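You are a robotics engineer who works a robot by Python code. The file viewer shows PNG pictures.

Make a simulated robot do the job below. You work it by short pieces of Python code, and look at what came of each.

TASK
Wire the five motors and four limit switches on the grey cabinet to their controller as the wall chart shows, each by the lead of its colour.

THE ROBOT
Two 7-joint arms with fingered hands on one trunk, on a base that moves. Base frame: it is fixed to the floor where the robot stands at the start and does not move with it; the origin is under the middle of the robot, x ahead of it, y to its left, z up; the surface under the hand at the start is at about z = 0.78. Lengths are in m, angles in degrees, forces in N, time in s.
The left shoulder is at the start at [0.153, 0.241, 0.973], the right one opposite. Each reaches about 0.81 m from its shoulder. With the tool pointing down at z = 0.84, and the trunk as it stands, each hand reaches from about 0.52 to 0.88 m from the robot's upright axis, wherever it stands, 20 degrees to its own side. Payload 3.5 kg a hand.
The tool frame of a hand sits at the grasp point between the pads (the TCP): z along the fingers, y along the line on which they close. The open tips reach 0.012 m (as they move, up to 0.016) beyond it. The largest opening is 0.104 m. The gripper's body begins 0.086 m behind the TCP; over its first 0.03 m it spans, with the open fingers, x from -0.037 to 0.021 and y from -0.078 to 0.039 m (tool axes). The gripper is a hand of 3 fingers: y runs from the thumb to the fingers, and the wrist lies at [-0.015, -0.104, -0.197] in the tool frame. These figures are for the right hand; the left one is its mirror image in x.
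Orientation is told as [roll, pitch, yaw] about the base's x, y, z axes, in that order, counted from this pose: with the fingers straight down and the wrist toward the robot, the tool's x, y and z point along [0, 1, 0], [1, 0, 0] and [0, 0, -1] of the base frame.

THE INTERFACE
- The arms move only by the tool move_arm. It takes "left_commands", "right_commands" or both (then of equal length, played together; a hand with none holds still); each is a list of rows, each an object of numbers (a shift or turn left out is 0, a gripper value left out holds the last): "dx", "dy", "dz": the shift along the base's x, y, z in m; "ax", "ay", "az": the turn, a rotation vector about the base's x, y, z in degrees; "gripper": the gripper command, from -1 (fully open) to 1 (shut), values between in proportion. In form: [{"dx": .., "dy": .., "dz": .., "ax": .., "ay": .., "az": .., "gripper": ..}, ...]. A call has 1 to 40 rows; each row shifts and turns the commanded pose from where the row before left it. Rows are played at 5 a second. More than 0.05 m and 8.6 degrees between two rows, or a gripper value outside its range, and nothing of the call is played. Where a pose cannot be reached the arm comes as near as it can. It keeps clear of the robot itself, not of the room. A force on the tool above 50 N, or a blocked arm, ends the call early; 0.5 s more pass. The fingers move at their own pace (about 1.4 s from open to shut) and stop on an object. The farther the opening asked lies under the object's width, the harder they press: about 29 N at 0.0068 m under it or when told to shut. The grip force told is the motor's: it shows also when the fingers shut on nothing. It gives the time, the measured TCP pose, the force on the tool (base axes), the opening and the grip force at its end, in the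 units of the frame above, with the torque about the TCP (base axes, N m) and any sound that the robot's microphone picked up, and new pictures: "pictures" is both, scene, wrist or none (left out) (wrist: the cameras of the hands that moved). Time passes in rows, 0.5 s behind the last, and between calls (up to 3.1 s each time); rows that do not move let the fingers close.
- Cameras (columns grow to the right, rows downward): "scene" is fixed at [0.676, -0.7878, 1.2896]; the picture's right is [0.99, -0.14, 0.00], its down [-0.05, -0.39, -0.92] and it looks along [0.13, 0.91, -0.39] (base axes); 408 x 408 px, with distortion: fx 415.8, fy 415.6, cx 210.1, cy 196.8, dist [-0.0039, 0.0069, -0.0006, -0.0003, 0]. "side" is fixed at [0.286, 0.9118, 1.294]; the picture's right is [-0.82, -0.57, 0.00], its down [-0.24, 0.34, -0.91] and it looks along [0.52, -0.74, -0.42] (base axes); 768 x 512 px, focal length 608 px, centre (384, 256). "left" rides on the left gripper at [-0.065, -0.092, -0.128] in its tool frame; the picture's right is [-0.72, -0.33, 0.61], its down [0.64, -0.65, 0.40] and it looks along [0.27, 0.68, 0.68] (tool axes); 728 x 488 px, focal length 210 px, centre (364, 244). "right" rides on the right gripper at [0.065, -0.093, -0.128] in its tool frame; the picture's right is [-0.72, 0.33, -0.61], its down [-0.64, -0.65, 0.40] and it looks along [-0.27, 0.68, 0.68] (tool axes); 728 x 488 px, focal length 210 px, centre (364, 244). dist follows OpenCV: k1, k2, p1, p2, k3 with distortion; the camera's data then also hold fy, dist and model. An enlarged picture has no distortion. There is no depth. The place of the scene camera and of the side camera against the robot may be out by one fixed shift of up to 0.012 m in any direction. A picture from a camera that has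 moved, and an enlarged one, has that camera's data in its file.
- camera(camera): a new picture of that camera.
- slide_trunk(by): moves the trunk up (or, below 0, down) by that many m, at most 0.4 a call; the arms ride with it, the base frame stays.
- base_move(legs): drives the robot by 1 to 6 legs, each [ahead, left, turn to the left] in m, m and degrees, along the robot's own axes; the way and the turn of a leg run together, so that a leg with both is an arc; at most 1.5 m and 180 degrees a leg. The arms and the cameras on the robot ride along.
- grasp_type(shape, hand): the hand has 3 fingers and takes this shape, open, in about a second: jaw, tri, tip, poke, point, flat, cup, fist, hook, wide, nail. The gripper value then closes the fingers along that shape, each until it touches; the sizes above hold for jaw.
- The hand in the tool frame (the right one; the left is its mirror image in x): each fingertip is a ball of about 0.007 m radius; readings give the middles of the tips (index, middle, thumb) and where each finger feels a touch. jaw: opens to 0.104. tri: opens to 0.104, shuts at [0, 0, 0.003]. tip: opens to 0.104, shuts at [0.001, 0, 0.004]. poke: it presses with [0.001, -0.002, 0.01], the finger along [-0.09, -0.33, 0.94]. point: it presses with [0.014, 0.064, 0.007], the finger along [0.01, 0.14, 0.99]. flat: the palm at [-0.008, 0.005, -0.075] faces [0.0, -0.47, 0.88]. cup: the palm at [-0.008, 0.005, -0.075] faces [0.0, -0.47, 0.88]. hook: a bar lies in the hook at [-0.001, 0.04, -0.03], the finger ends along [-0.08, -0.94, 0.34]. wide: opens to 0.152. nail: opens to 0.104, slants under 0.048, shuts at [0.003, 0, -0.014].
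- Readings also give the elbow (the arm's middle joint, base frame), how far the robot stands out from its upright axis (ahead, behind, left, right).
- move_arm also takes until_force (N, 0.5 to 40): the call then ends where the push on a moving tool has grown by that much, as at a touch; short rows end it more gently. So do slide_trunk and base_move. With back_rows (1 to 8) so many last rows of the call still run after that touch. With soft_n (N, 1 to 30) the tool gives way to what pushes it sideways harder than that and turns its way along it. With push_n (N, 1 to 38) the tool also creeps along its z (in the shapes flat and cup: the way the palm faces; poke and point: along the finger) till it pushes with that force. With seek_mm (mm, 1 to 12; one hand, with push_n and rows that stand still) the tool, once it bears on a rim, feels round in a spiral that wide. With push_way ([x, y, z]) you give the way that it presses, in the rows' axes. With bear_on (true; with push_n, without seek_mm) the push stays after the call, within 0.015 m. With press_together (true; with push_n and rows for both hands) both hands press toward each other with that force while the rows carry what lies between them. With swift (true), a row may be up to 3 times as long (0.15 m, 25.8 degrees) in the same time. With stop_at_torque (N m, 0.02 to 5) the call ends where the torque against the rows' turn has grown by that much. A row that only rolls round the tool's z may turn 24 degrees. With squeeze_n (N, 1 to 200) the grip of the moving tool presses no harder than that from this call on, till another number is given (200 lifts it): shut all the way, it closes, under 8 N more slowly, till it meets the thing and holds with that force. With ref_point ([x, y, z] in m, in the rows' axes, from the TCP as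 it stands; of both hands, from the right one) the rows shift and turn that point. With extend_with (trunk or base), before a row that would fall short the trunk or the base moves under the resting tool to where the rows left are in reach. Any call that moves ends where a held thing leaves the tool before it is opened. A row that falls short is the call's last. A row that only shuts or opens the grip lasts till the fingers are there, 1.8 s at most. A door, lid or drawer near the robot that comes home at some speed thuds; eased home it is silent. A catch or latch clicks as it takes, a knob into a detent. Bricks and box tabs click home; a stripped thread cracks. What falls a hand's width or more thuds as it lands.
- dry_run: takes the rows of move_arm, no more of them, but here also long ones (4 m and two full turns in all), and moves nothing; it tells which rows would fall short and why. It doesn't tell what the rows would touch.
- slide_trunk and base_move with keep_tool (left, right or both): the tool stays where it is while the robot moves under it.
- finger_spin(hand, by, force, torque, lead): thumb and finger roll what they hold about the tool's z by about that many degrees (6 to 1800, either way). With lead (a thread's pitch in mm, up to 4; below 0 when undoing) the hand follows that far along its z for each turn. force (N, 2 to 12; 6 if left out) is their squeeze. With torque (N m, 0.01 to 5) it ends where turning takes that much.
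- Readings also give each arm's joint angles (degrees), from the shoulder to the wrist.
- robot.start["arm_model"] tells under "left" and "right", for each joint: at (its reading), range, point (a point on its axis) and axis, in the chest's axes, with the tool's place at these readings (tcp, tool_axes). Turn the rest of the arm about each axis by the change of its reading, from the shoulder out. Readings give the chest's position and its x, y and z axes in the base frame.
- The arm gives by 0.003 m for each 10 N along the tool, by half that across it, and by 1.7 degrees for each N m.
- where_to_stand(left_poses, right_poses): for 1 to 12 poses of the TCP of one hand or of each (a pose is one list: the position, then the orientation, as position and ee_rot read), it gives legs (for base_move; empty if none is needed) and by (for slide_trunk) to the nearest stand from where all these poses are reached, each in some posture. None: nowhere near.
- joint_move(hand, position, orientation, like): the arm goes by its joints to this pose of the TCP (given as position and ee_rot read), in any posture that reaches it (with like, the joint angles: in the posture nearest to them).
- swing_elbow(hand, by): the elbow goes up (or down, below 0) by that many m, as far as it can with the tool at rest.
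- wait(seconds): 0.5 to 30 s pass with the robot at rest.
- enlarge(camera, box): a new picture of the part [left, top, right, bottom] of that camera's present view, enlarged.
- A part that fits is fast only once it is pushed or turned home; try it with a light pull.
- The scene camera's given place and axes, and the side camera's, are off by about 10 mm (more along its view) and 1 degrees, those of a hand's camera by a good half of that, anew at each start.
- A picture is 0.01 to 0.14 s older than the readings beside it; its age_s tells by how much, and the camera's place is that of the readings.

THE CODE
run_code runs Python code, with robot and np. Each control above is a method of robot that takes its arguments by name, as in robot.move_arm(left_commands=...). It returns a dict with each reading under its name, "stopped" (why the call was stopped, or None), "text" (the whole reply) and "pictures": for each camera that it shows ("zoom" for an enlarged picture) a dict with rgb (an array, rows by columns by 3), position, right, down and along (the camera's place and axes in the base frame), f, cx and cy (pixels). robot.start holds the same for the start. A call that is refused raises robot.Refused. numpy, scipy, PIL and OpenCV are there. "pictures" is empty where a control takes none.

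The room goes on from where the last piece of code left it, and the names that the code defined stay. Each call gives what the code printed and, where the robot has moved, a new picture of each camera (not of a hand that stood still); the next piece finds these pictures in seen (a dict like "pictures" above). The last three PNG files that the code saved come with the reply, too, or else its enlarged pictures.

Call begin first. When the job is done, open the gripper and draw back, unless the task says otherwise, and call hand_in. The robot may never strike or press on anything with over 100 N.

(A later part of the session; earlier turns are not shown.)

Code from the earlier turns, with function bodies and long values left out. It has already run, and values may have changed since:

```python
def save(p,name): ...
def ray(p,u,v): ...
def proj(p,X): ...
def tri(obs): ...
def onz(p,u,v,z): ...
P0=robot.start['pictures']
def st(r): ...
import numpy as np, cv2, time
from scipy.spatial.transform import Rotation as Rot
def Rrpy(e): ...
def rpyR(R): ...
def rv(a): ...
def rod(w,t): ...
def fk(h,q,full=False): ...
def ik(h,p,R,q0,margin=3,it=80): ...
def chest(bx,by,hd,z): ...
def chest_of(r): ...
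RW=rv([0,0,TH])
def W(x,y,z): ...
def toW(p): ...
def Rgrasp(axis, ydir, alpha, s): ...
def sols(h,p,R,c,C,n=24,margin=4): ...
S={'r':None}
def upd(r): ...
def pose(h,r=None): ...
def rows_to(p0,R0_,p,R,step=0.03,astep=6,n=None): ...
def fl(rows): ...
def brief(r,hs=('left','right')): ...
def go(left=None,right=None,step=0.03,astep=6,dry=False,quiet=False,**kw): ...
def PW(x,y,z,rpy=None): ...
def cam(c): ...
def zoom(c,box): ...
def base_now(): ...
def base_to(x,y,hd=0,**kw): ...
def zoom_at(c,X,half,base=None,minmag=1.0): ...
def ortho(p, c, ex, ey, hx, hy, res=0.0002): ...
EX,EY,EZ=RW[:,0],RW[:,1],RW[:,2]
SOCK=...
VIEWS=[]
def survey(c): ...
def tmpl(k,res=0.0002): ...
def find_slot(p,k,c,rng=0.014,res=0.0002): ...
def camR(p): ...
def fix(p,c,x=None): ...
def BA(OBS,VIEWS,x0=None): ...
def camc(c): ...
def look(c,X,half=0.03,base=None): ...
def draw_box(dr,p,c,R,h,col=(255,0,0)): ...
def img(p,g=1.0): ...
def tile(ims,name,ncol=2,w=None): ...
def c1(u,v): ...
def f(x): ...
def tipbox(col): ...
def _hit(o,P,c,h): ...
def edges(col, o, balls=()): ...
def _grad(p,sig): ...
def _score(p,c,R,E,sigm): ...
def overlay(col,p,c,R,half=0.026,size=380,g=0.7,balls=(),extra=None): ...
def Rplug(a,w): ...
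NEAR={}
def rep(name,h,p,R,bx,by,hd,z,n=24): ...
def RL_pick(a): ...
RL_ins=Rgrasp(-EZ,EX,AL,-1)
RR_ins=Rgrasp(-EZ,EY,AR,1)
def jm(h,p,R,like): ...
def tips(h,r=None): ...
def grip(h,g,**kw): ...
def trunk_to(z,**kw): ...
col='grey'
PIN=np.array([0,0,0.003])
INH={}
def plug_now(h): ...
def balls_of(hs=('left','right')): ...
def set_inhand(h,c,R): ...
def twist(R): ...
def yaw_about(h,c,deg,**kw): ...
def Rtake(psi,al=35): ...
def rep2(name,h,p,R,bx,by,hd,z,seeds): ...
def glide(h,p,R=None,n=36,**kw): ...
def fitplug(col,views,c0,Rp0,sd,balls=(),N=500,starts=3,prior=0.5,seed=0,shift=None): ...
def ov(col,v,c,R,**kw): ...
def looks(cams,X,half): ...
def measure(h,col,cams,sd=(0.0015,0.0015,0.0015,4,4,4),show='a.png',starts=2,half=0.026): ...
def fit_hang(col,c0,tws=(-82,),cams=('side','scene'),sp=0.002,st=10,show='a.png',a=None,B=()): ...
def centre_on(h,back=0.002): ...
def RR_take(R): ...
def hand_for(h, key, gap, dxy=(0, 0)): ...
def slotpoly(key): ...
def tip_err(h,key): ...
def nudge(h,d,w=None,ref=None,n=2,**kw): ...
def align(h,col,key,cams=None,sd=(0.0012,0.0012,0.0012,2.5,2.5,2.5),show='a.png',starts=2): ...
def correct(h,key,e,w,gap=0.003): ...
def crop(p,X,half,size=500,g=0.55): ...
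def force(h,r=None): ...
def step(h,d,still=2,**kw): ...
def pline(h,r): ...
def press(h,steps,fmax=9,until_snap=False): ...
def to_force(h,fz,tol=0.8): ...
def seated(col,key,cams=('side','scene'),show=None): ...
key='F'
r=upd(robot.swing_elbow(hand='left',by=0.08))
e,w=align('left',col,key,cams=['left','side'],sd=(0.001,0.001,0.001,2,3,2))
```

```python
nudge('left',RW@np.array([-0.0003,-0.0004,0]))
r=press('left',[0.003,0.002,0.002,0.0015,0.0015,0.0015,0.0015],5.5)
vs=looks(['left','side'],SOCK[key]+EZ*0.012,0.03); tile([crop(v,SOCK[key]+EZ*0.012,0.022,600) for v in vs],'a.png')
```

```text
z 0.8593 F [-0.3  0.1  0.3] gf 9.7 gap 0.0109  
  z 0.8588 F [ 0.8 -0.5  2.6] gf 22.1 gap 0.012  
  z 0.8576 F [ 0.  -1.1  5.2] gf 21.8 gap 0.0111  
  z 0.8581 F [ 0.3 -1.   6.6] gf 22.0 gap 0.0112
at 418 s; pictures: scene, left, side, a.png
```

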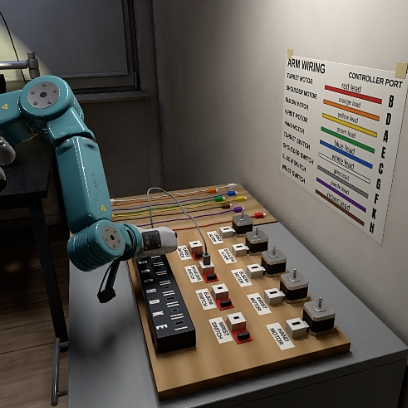

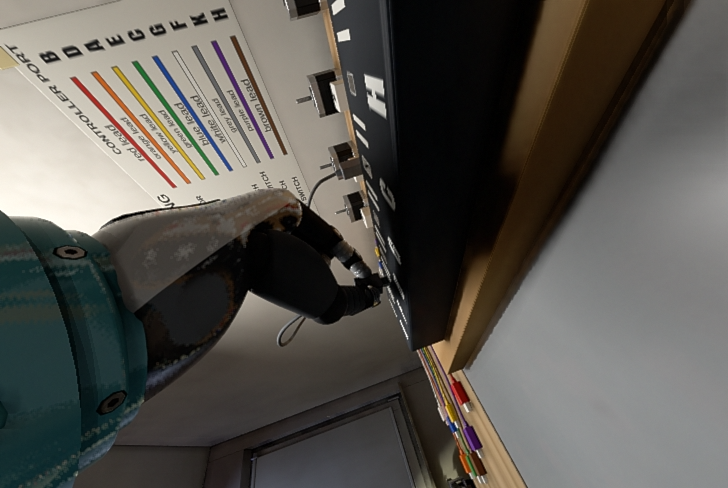

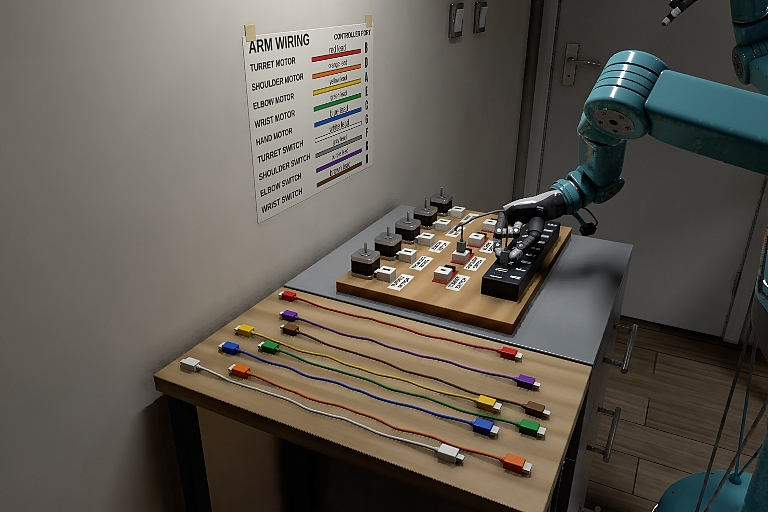

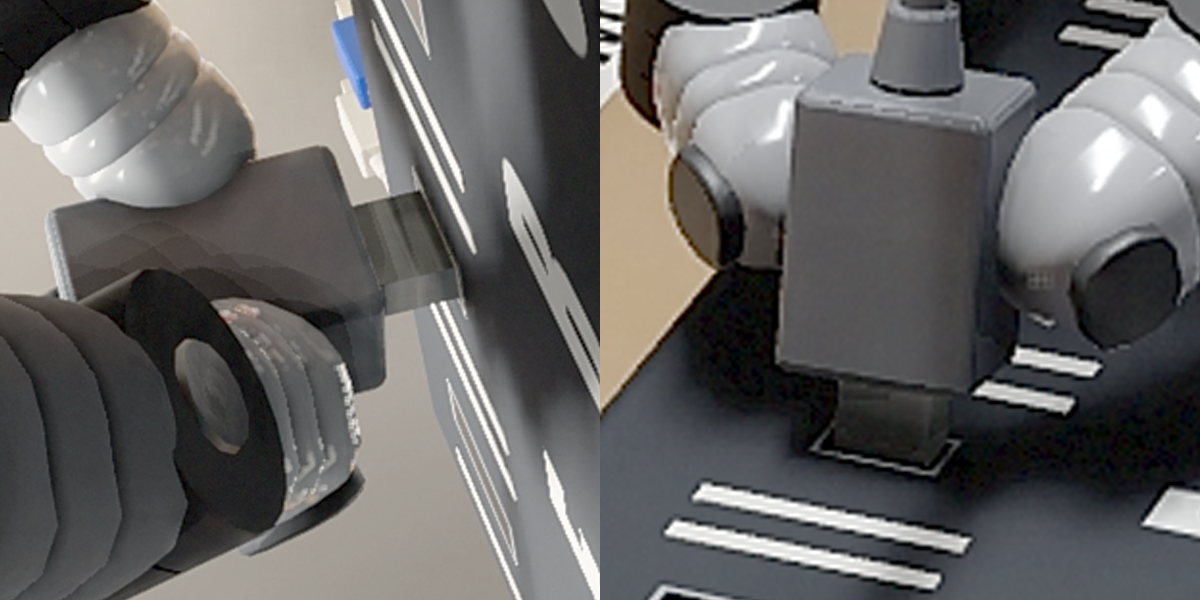

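```python
r=press('left',[0.002]*8,13,until_snap=True)
vs=looks(['left','side'],SOCK[key]+EZ*0.012,0.03); tile([crop(v,SOCK[key]+EZ*0.012,0.022,600) for v in vs],'a.png')
```

```text
z 0.8547 F [ 0.7 -1.6  8.8] gf 22.4 gap 0.0116  
  z 0.8542 F [-1.1 -2.  10.3] gf 22.4 gap 0.0115  
  z 0.8539 F [-1.  -2.2 12.9] gf 22.0 gap 0.0109  
  z 0.852 F [-1.2 -1.5 14.2] gf 21.9 gap 0.011
at 421 s; pictures: scene, left, side, a.png
```

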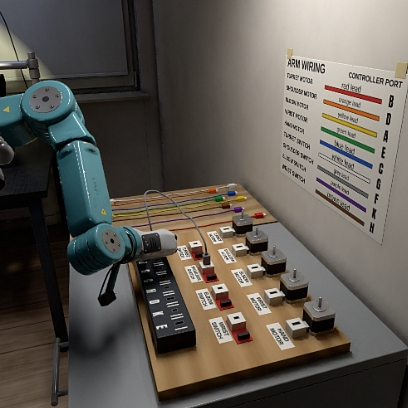

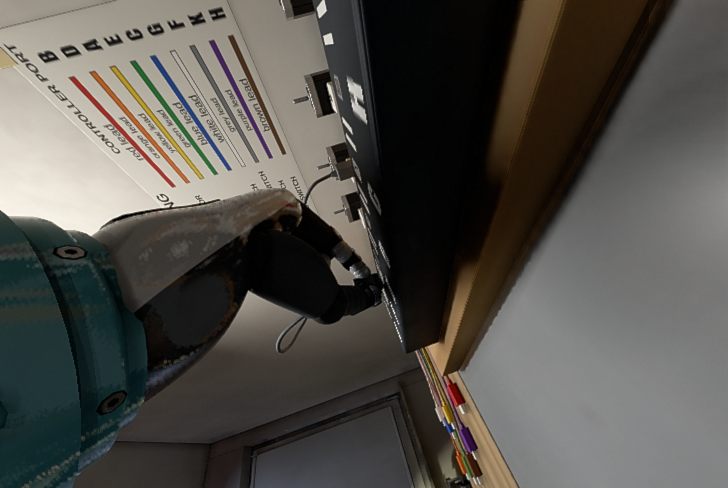

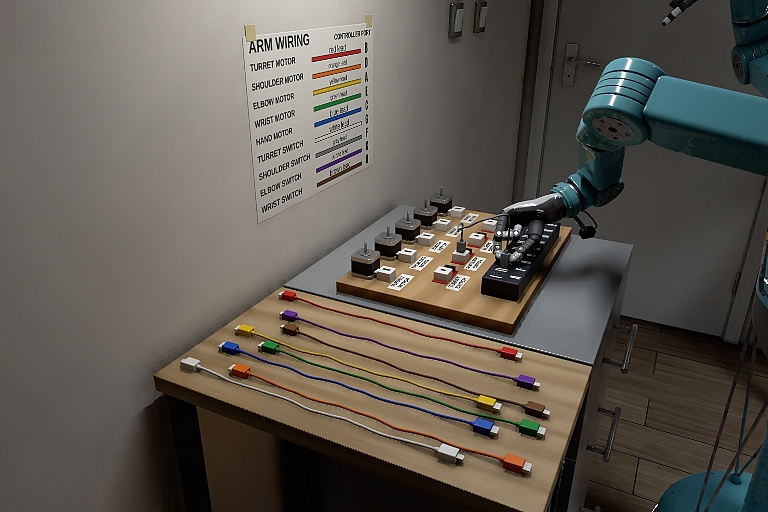

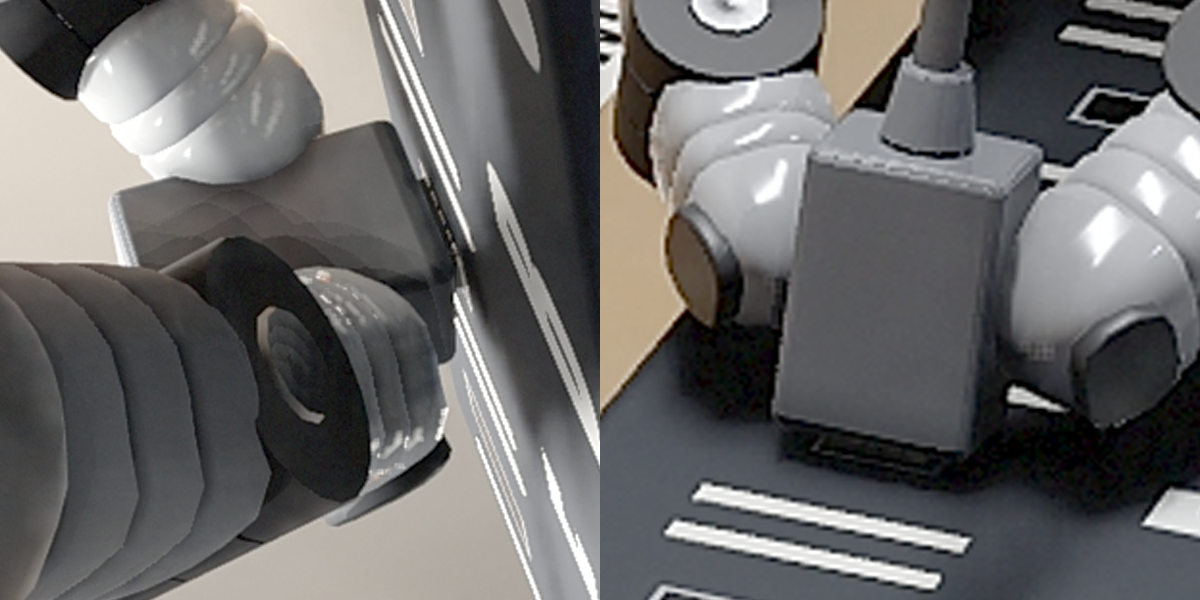

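```python
lib18=r'''
def regrip(h,key,Rh,height,g=0.42,sq=22):
    grip(h,g)
    p,R=pose(h); tgt=SOCK[key]+EZ*height-Rh@PIN
    go(**{h:(tgt,Rh)},step=0.005,astep=3,quiet=True)
    e=tips(h)[[0,2]].mean(0)-SOCK[key]-EZ*height; print('tips mid err',np.round(toW(e)*1e3,1))
    grip(h,1,squeeze_n=8); grip(h,1,squeeze_n=sq)
def let_go(h,back=0.03,up=0.004):
    to_force(h,3.5,1.5)
    grip(h,0.42)
    p,R=pose(h); nudge(h,EZ*up)
    nudge(h,-R[:,2]*back,n=4); brief(S['r'],[h])
'''
open('lib18.py','w').write(lib18); exec(lib18)
to_force('left',2,1.5)
regrip('left',key,RL_ins,0.0165)
r=press('left',[0.002]*10,14)
vs=looks(['left','side'],SOCK[key]+EZ*0.012,0.03); tile([crop(v,SOCK[key]+EZ*0.012,0.022,600) for v in vs],'a.png')
```

```text
z 0.8534 F [-1.1 -0.6  6.6] gf 22.3 gap 0.011  
  z 0.8543 F [-2.   0.8  3.1] gf 21.8 gap 0.011 snap 
left tips [[0.0007, 0.0225, 0.0037], [0.0084, -0.0039, -0.0479], [-0.0005, -0.023, 0.0032]] gap 0.0316 gf 0.1 F [-0.5, -0.7, 0.3] {}
tips mid err [ 2.3 -0.7 -1.3]
left tips [[-0.0021, 0.0082, 0.0045], [0.0085, -0.0038, -0.0519], [-0.0002, -0.0164, 0.0042]] gap 0.0122 gf 7.6 F [0.1, 1.9, 0.4] {'left_touch': [[-0.0014, 0.0042, 0.0038], None, [-0.0003, -0.0111, 0.0017]]}
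left tips [[-0.0014, 0.0079, 0.0035], [0.0079, -0.0032, -0.0584], [0.0007, -0.0149, 0.0029]] gap 0.0099 gf 21.9 F [1.1, 0.3, -0.3] {'left_touch': [[-0.0019, 0.0044, 0.0047], None, [0.0003, -0.011, 0.0017]]}
  z 0.8535 F [0.5 0.5 3.6] gf 22.1 gap 0.0099  
  z 0.8528 F [1.9 0.9 5.6] gf 21.7 gap 0.0097  
  z 0.8519 F [1.4 0.9 8. ] gf 22.3 gap 0.0099  
  z 0.8513 F [ 0.9  1.5 10.8] gf 22.0 gap 0.0097  
  z 0.8504 F [ 0.9  2.3 14.8] gf 22.1 gap 0.0097
at 433 s; pictures: scene, left, side, a.png
```

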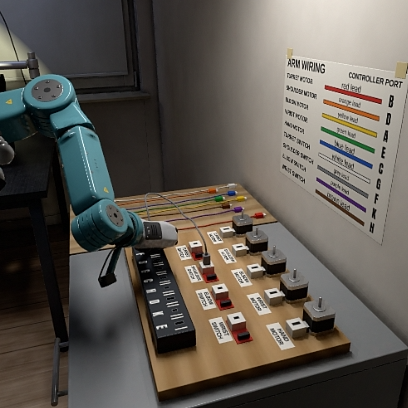

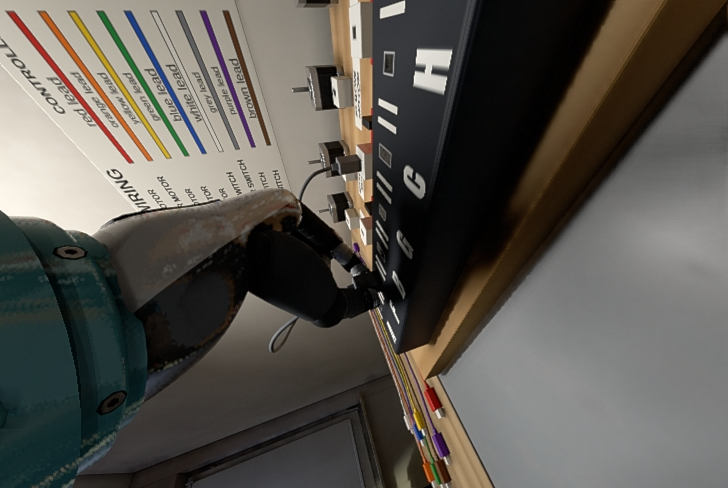

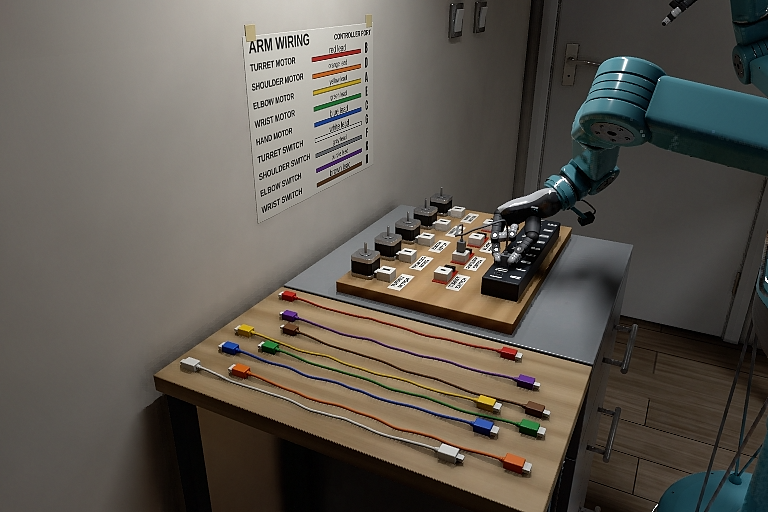

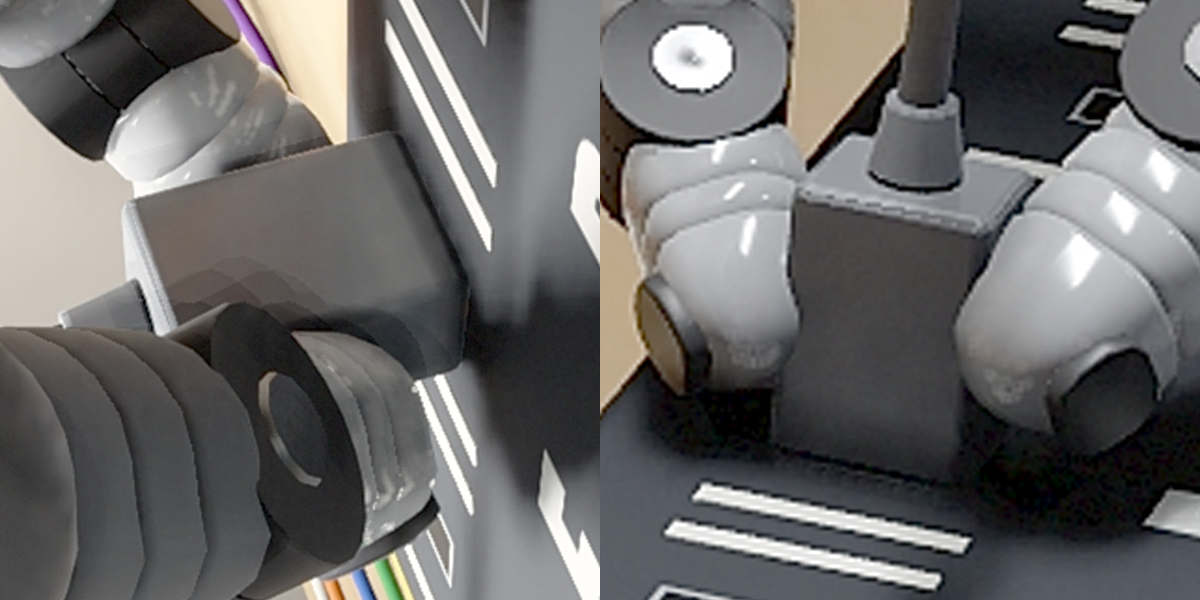

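```python
let_go('left')
p,R=pose('left'); go(left=(p-R[:,2]*0.04+EZ*0.05-EX*0.03,None),step=0.012)
i1=seated(col,'F',('left','side'))
go(left=PW(0.58,-0.12,1.08,[20,0,0]),step=0.02)
tile(i1+seated(col,'F')+seated(col,'s1'),'a.png',3)
```

```text
z 0.8513 F [2.6 2.1 6.2] gf 21.8 gap 0.0097  
  z 0.8517 F [1.5 1.3 3.2] gf 22.5 gap 0.0097  
left tips [[0.0001, 0.0235, 0.0045], [0.0091, -0.0044, -0.0481], [0.0, -0.0233, 0.0026]] gap 0.0284 gf 0.1 F [0.3, 0.1, -0.2] {}
left W [ 0.6599 -0.1133  0.8744] rpyW [50.  -0.2 -0.1] F [1.1, 1.1, 0.0] gap 0.029 gf 0.1 q [119.4, 5.0, -122.4, 97.1, 60.9, -100.8, 74.3] elbW [ 0.5  -0.02  1.15]
left W [ 0.6298 -0.1453  0.9518] rpyW [50.  -0.1 -0.1] F [0.5, -0.2, 1.0] gap 0.029 gf 0.0 q [129.6, 3.2, -114.5, 101.4, 71.2, -107.6, 72.6] elbW [ 0.49 -0.03  1.2 ]
seat grey F centre-socket mm [-0.12 -0.37 10.65] proud -0.25 rot [-1.1  0.8  0.4] score 107
left W [ 0.5795 -0.1194  1.0791] rpyW [19.9 -0.2  0.1] F [-0.4, 0.0, 0.5] gap 0.029 gf 0.0 q [148.7, 28.8, -100.4, 114.8, 90.1, -96.6, 73.1] elbW [0.41 0.1  1.27]
seat grey F centre-socket mm [-0.26 -0.14 10.58] proud -0.32 rot [-0.6  0.7  0.1] score 112
seat grey s1 centre-socket mm [ 0.1   0.06 10.72] proud -0.18 rot [ 1.7 -1.5  0.3] score 138
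at 442 s; pictures: scene, left, side, a.png
```

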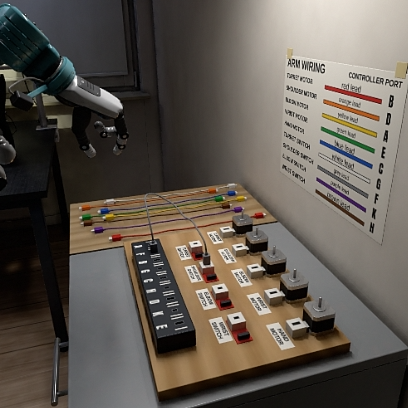

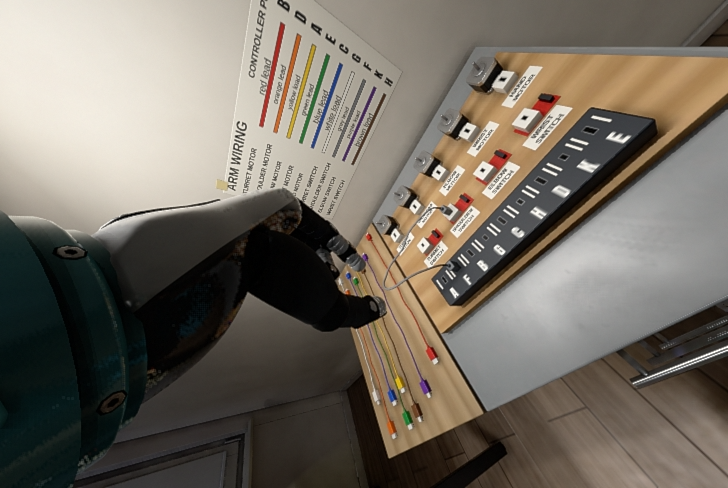

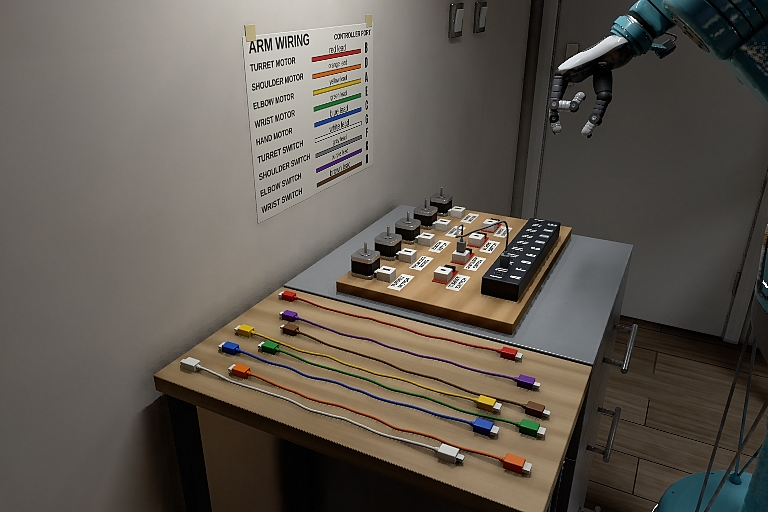

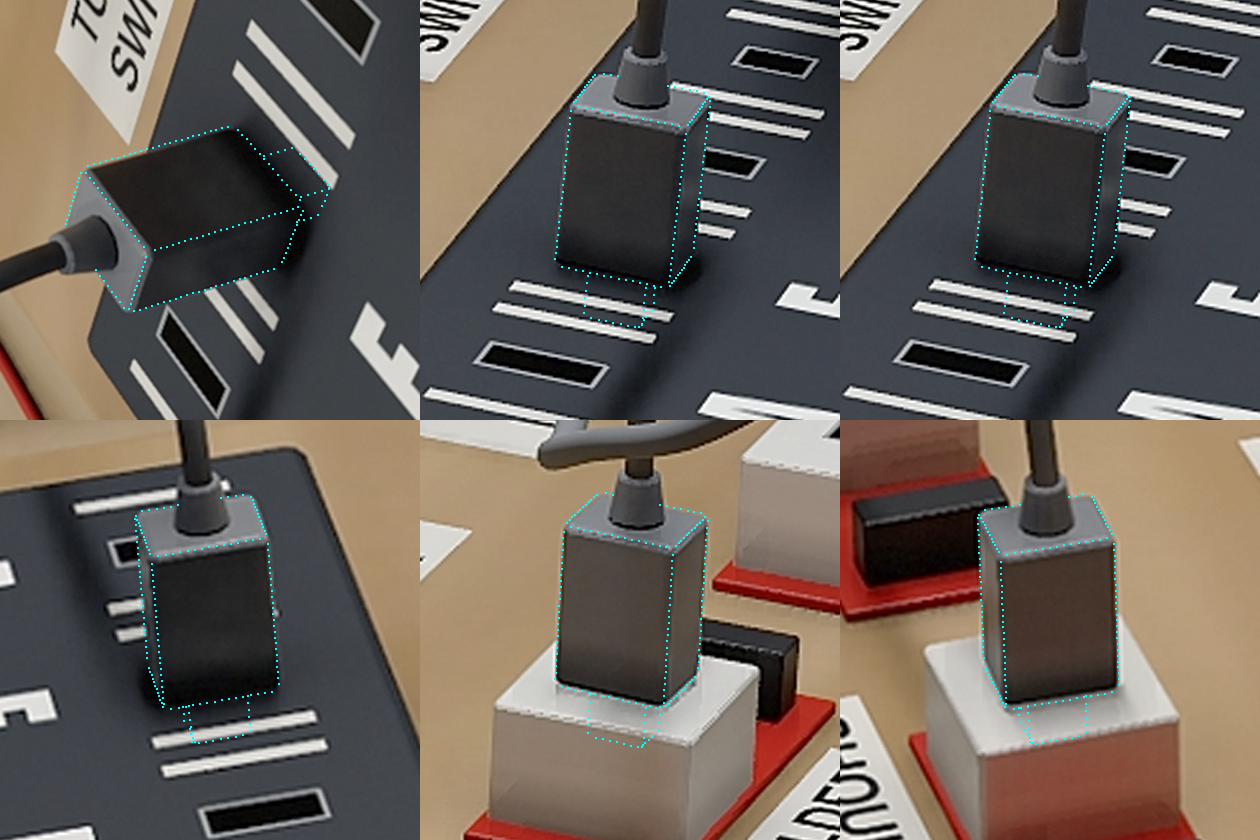

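```python
for h in ['left','right']:
    for v in [v for v in VIEWS if v['cam']==h]+[dict(r=robot.start,base=P0[h])]:
        p,R=pose(h,v['r']); print(h,(v['base']['position']-p)@R, Rot.from_matrix(R.T@camR(v['base'])).as_rotvec(degrees=True))
r=robot.camera(camera='left'); print(r.keys())
vs=looks(['side','scene','left','right'],W(0.71,-0.06,0.89),0.12)
tile([img(v,0.7) for v in vs],'a.png',2)
```

```text
left [-0.0646 -0.0923 -0.1261] [ -38.8459  -48.0213 -134.3904]
left [-0.0637 -0.0931 -0.128 ] [ -38.9032  -47.9816 -134.46  ]
left [-0.0648 -0.0944 -0.129 ] [ -38.8912  -48.0511 -134.4851]
left [-0.0648 -0.0925 -0.1272] [ -38.9088  -47.9053 -134.2153]
left [-0.0664 -0.0922 -0.1266] [ -38.9414  -47.7511 -134.4325]
left [-0.0655 -0.0913 -0.1297] [ -39.0246  -47.9048 -134.4397]
right [ 0.067  -0.0918 -0.128 ] [-38.8118  48.     134.1954]
right [ 0.0646 -0.0908 -0.1277] [-38.9853  47.6861 134.4733]
right [ 0.0671 -0.0916 -0.1275] [-38.776   47.9733 134.269 ]
right [ 0.0661 -0.0904 -0.1296] [-38.8068  47.8872 134.4278]
right [ 0.0664 -0.0926 -0.1284] [-38.8128  47.8422 134.3942]
right [ 0.0663 -0.0921 -0.1287] [-38.918   47.8976 134.292 ]
dict_keys(['stopped', 'text', 'taken', 'pictures'])
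at 442 s; pictures: a.png
```

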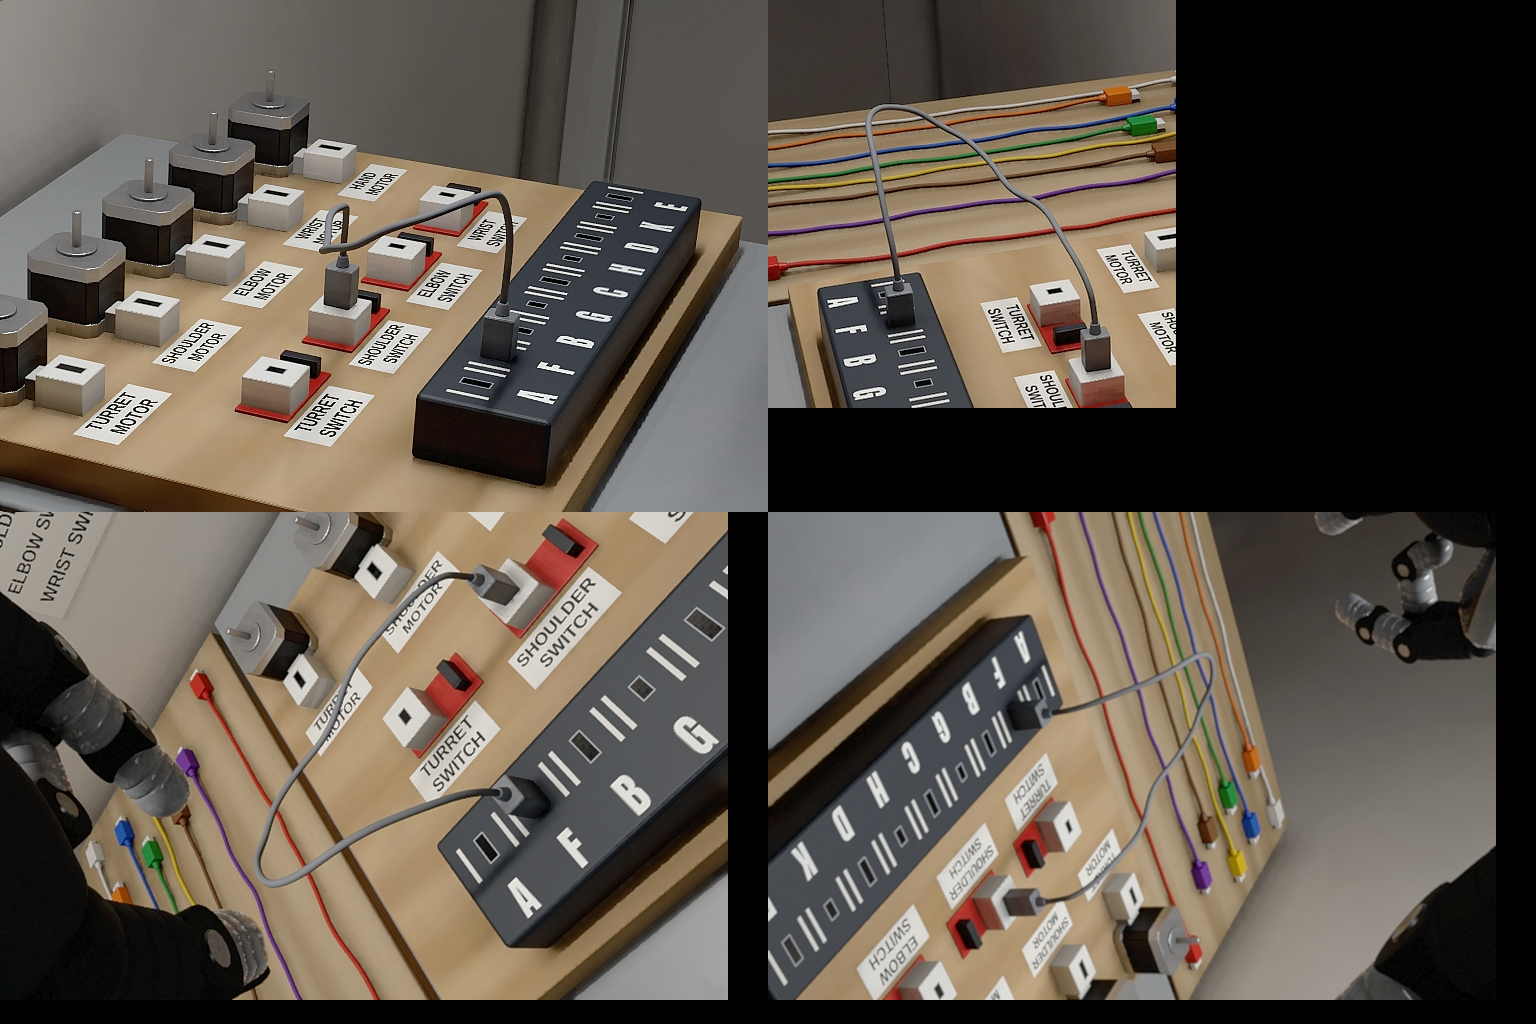

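```python
lib19=r'''
MOUNT={'left':(np.array([-0.065,-0.0926,-0.128]),rv([-38.9,-47.92,-134.38])),'right':(np.array([0.0655,-0.0924,-0.128]),rv([-38.87,47.9,134.35]))}
def tie(p,c):
    if c not in MOUNT: return p
    P,R=pose(c); q=dict(p); pos=P+R@MOUNT[c][0]
    if np.linalg.norm(pos-p['position'])>0.0065: print('tie mismatch',c,np.round((pos-p['position'])*1e3,1)); return p
    q['position']=pos; q['right'],q['down'],q['along']=(R@MOUNT[c][1]).T; return q
def camc(c): return fix(tie(cam(c),c),c)
def look(c,X,half=0.03,base=None):
    z=zoom_at(c,X,half,base or camc(c))
    return None if z is None else fix(tie(z,c),c)
'''
open('lib19.py','w').write(lib19); exec(lib19)
print(toW(tri([(vs[0],495,195),(vs[1],120,105),(vs[2],270,372),(vs[3],445,143)])[0]))
go(left=PW(0.55,0.02,1.15,[-20,0,-30]),step=0.025)
a=camc('scene'); b=camc('right'); save(zoom('scene',[0,0,136,408]),'a.png')
z=fix(zoom('right',[200,0,500,200]),'right'); save(z,'b.png')
for uv in [(55,405),(60,345)]: print(toW(onz(a,*uv,0.02)))
print(toW(onz(b,254,105,0.02)))
```

```text
[ 0.6611 -0.0237  0.9463]
left W [0.5525 0.0197 1.15  ] rpyW [-19.9   0.2 -30.4] F [-0.4, 0.2, 0.1] gap 0.029 gf 0.2 q [140.0, 69.8, -84.6, 98.6, 123.5, -86.3, 16.1] elbW [0.31 0.25 1.16]
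[0.3143 0.3431 0.02  ]
[0.3235 0.6564 0.02  ]
[0.3349 0.6286 0.02  ]
at 444 s; pictures: scene, left, side, a.png, b.png
```

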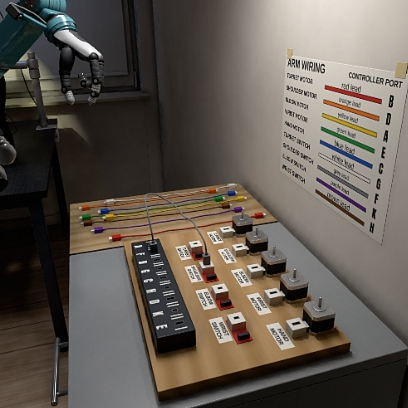

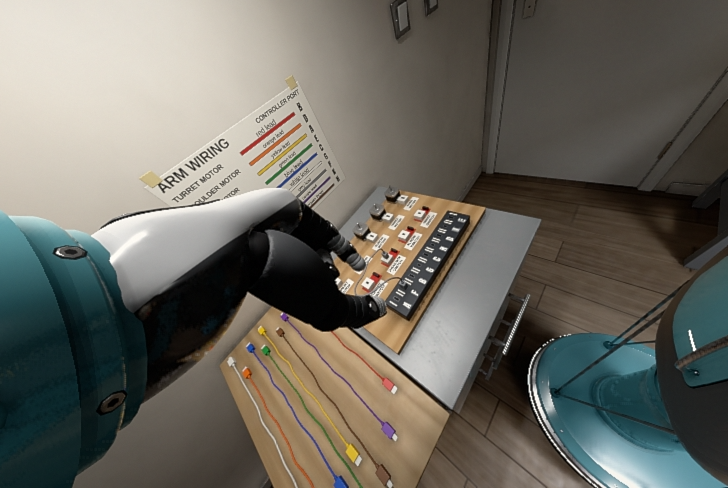

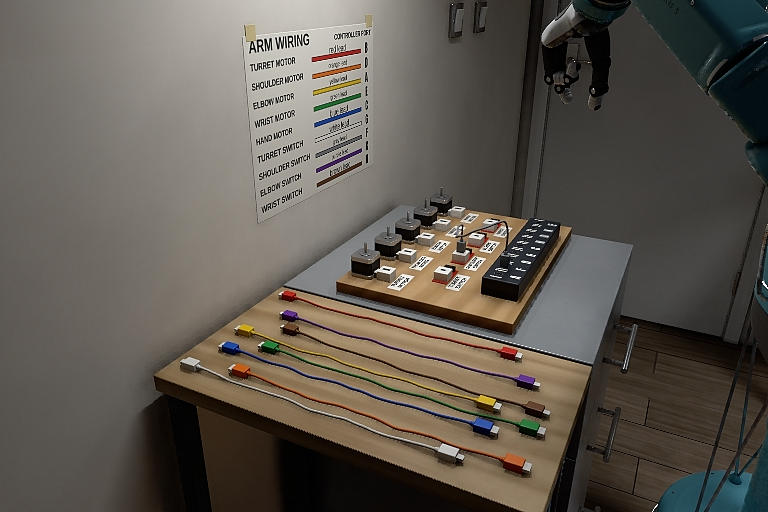

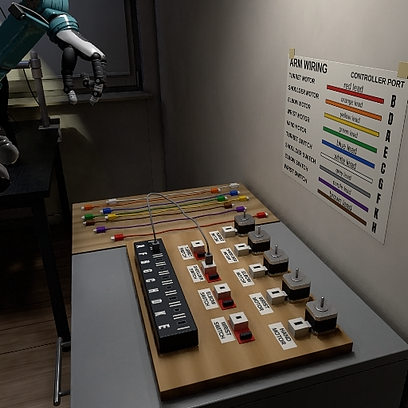

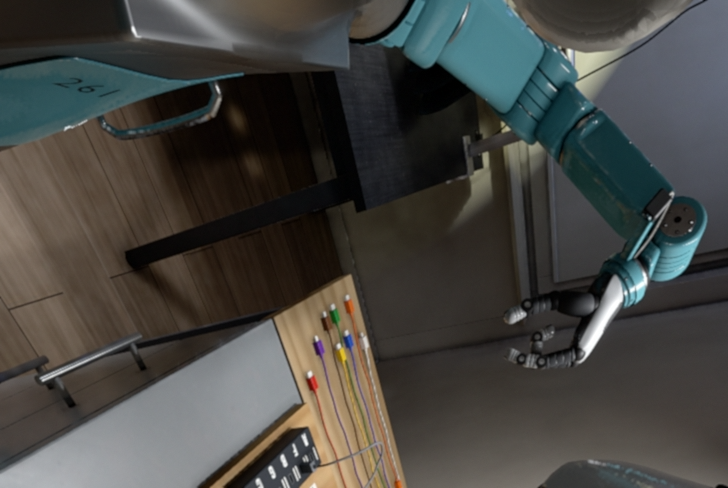

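```python
lib20=r'''
AL=45
RL_ins=Rgrasp(-EZ,EX,48,-1)
PIN=np.array([0,0,0.003])
def refit_near(col,cams=('side','scene')):
    c,R=NEAR[col]; vs=looks(cams,c,0.025)
    c2,R2,b=fitplug(col,vs,c,R,[0.002,0.002,0.0002,0.3,0.3,3],starts=1,shift=[0.0008 if v['cam'] in MOUNT else 0 for v in vs]); NEAR[col]=(c2,R2)
    print(col,toW(c2),'moved',np.round(toW(c2-c)*1e3,1),'score',round(b[0][0]))
    return [ov(col,v,c2,R2) for v in vs]
def pick_approach(col,bx=0.10,dy=-0.13):
    c,R=NEAR[col]; a=R[:,0]*[1,1,0]; RLp=RL_pick(a); cw=toW(c)
    base_to(bx+(cw[0]-0.523)*0.4,cw[1]+dy); trunk_to(1.10)
    go(left=(W(cw[0]+0.03,cw[1],0.98),RLp),step=0.025)
    grip('left',0.48,squeeze_n=8)
    tgt=c-a*0.002; tgt[2]=0.7885
    go(left=(tgt-RLp@PIN+EZ*0.022,RLp),step=0.02)
    go(left=(tgt-RLp@PIN,RLp),step=0.004,until_force=2.5)
    t=tips('left'); print('tips-plug',np.round((t[[0,2]]-c)@R*1e3,1),'z',t[[0,2],2],S['r'].get('left_touch'))
def pick_close(col):
    c,R=NEAR[col]
    grip('left',0.58)
    r=upd(robot.move_arm(left_commands=[{}]*4,push_n=4,push_way=[0,0,-1.]))
    grip('left',1,squeeze_n=8); t=tips('left'); print('z',t[[0,2],2])
    mid=t[[0,2]].mean(0); set_inhand('left',c+R[:,1]*((mid-c)@R[:,1]),R)
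    nudge('left',EZ*0.03+EX*0.003,n=4)
    return measure('left',col,['left','scene','side'],show=None)
def grip_off(h):
    cc,Rc=INH[h]; t=np.array(S['r'][h+'_fingertips'])[[0,2]].mean(0); return np.round((t-cc)@Rc*1e3,1)
'''
open('lib20.py','w').write(lib20); exec(lib20)
col='white'; dev='s0'; port='G'
ims=refit_near(col)
pick_approach(col)
tile(ims+[crop(look('left',NEAR[col][0],0.03),NEAR[col][0],0.035,380,0.7),crop(look('scene',NEAR[col][0],0.03),NEAR[col][0],0.035,380,0.7)],'a.png',4)
```

```text
white [0.5942 0.3339 0.7863] moved [-0.  0.  0.] score 166
base [0.1307 0.1985 0.2   ] None
chest [0.1803, 0.234, 1.0888] None
left W [0.6233 0.3365 0.9809] rpyW [-45.1   0.2 -89.1] F [0.6, -1.0, -0.4] gap 0.029 gf 0.1 q [99.5, 24.2, -76.8, 53.0, 136.2, -106.3, -33.4] elbW [0.51 0.54 1.08]
left tips [[0.0002, 0.0213, 0.0049], [0.0099, -0.0043, -0.0469], [0.0001, -0.0225, 0.003]] gap 0.0263 gf 0.1 F [-0.1, 0.1, -0.1] {}
left W [0.5985 0.3315 0.814 ] rpyW [-45.2   0.  -89.5] F [0.2, 0.6, 0.5] gap 0.0259 gf 0.0 q [84.0, 25.0, -82.4, 55.0, 129.7, -94.5, -46.9] elbW [0.5  0.55 1.  ]
left W [0.5986 0.3325 0.7938] rpyW [-45.1  -0.1 -89.3] F [0.0, 0.4, 1.5] gap 0.0257 gf 0.1 q [82.0, 24.0, -82.0, 52.1, 128.4, -94.3, -49.7] elbW [0.5  0.54 0.99]
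STOPPED stopped in row 6 (left hand): the force on the tool changed by as much as was asked; the commanded pose now lies on the row's line, as far along as the tool got
tips-plug [[ -1.8  21.7   4.8]
 [ -2.7 -19.7   5.5]] z [0.7912 0.7919] None
at 455 s; pictures: scene, right, left, side, a.png
```

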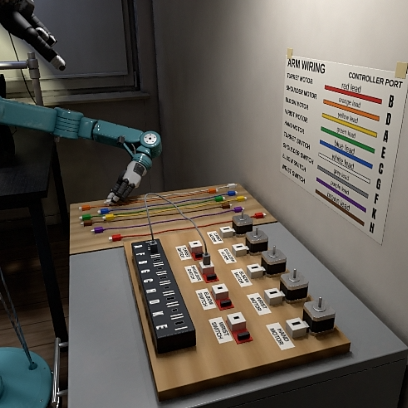

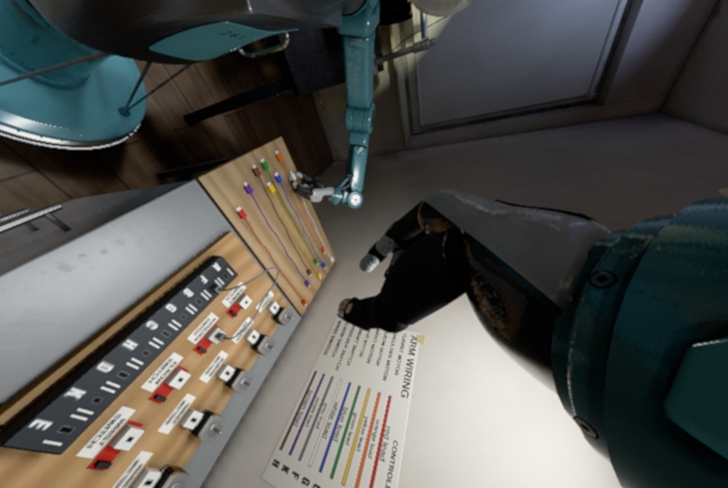

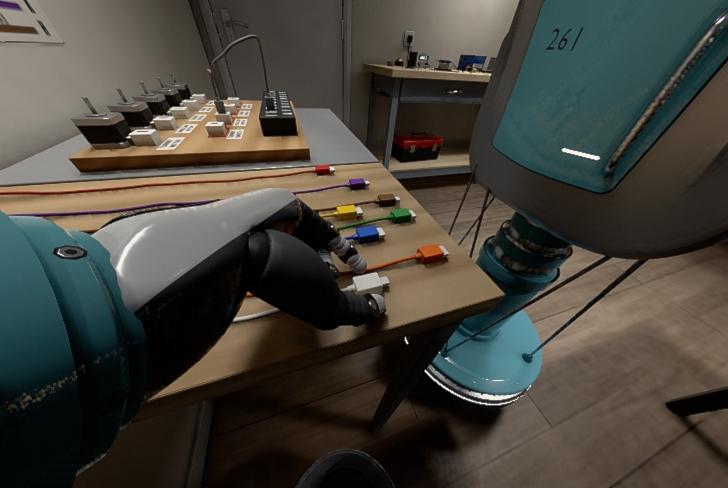

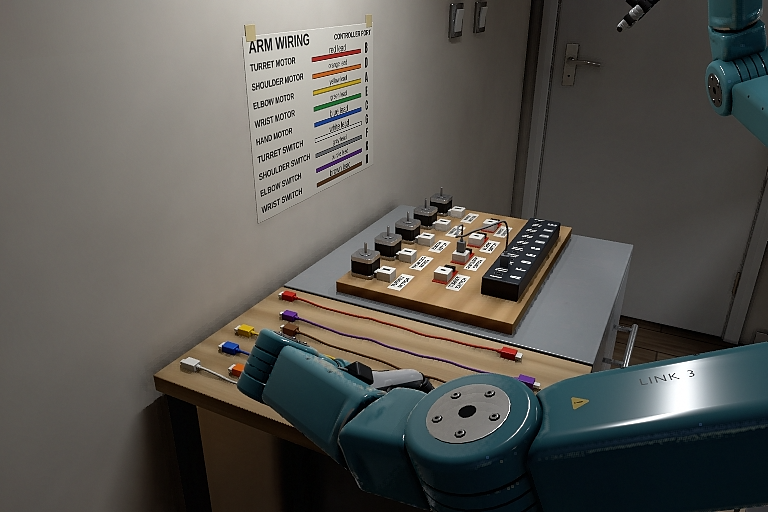

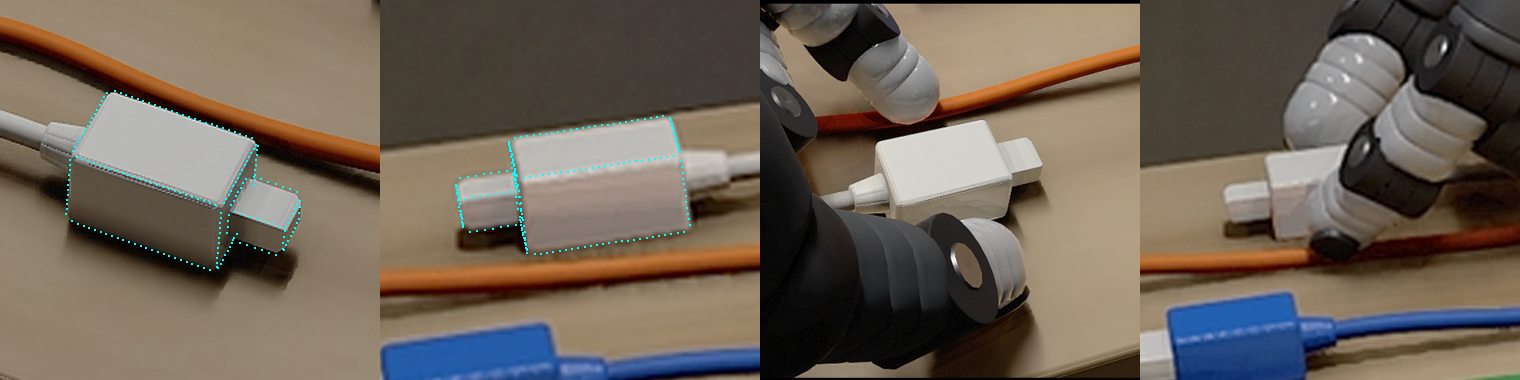

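```python
c,R=NEAR[col]
nudge('left',EZ*0.014)
for g in (0.54,0.6):
    grip('left',g); r=upd(robot.move_arm(left_commands=[{}]*3)); print(r['left_fingertips'],r['left_finger_gap'])
print(np.round((tips('left')[[0,2]]-c)@R*1e3,1))
```

```text
left tips [[0.0003, 0.0184, 0.0041], [0.0099, -0.0043, -0.0469], [0.0001, -0.0212, 0.0026]] gap 0.0229 gf 0.0 F [0.4, -0.2, 0.1] {}
[[0.0003, 0.0184, 0.0041], [0.0099, -0.0043, -0.0469], [-0.0005, -0.0204, 0.003]] 0.0229
left tips [[-0.0008, 0.0137, 0.003], [0.0093, -0.0043, -0.0491], [-0.0007, -0.0155, 0.0021]] gap 0.0214 gf 0.1 F [0.1, -0.2, -1.0] {}
[[0.0005, 0.0176, 0.0038], [0.009, -0.0036, -0.0477], [0.0003, -0.0172, 0.0029]] 0.019
[[ -1.2  17.5  16.6]
 [ -1.8 -17.3  17.4]]
at 459 s; pictures: scene, left, side
```

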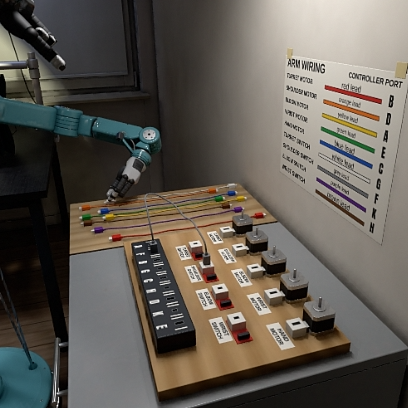

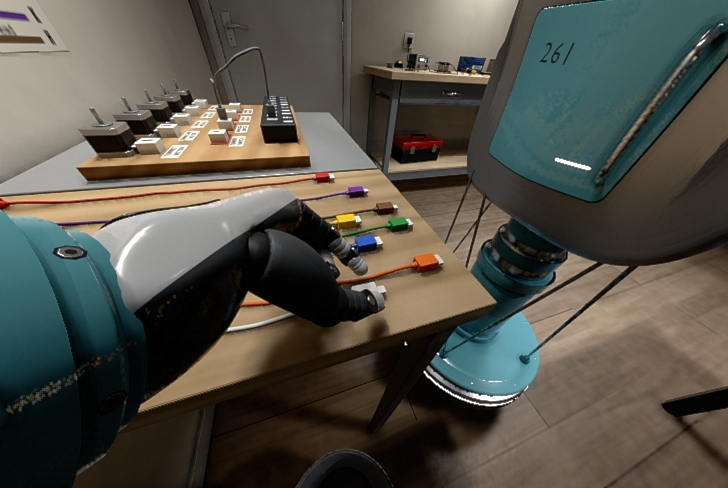

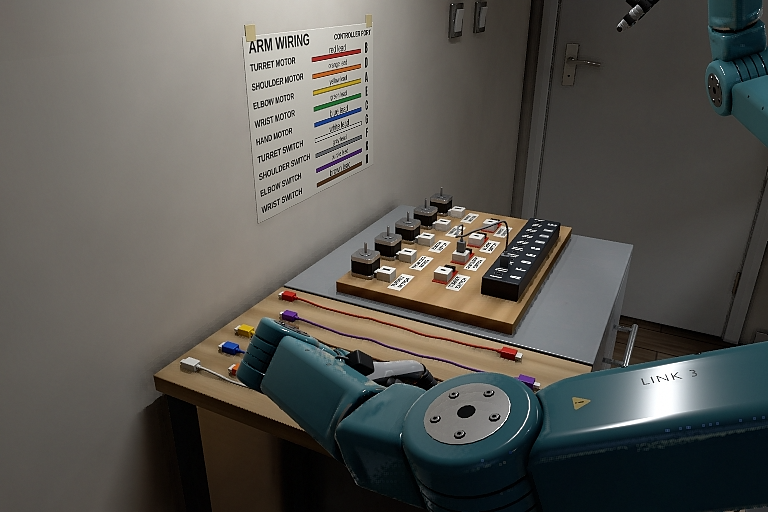

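```python
nudge('left',EY*0.003+EX*0.0005)
r=upd(robot.move_arm(left_commands=[{'dz':-0.003}]*6,until_force=3)); t=tips('left'); print(np.round((t[[0,2]]-c)@R*1e3,1),t[[0,2],2],r.get('left_touch'),force('left'))
i0=crop(look('left',c,0.03),c,0.035,380,0.7)
def pick_close(col):
    c,R=NEAR[col]
    r=upd(robot.move_arm(left_commands=[{}]*4,push_n=4,push_way=[0,0,-1.]))
    grip('left',1,squeeze_n=8); t=tips('left'); print('z',t[[0,2],2])
    mid=t[[0,2]].mean(0); set_inhand('left',c+R[:,1]*((mid-c)@R[:,1]),R)
    nudge('left',EZ*0.03+EX*0.003,n=4)
    ims=measure('left',col,['left','scene'],show=None); print('grip off',grip_off('left'),S['r']['left_grasp_force'])
    return ims
tile([i0]+pick_close(col),'a.png',3)
```

```text
[[ -2.3  14.8   3. ]
 [ -1.6 -20.5   4.4]] [0.7893 0.7907] [None, None, [0.0051, -0.0199, 0.0122]] [-0.8264  1.2357  1.3   ]
left tips [[-0.0017, 0.0125, 0.003], [0.0092, -0.0038, -0.0552], [-0.0009, -0.0146, 0.0026]] gap 0.0172 gf 6.1 F [-0.4, 0.3, 1.9] {'left_touch': [[-0.0005, 0.0069, 0.0033], None, [0.0016, -0.0121, 0.0059]]}
z [0.7901 0.7898]
fit [97.7, 97.7] d [-0.7  0.4 -1.4 -1.2 -1.5 -4.3] alt [-0.7  0.4 -1.4 -1.2 -1.5 -4.3] inhand mm [ 0.7 -0.6  7.9] alpha -45.8 ay -4.2 shifts {'scene': [-0.6, 0.2, 0.4]}
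grip off [-2.3 -0.8  4. ] 3.3
at 464 s; pictures: scene, left, side, a.png
```

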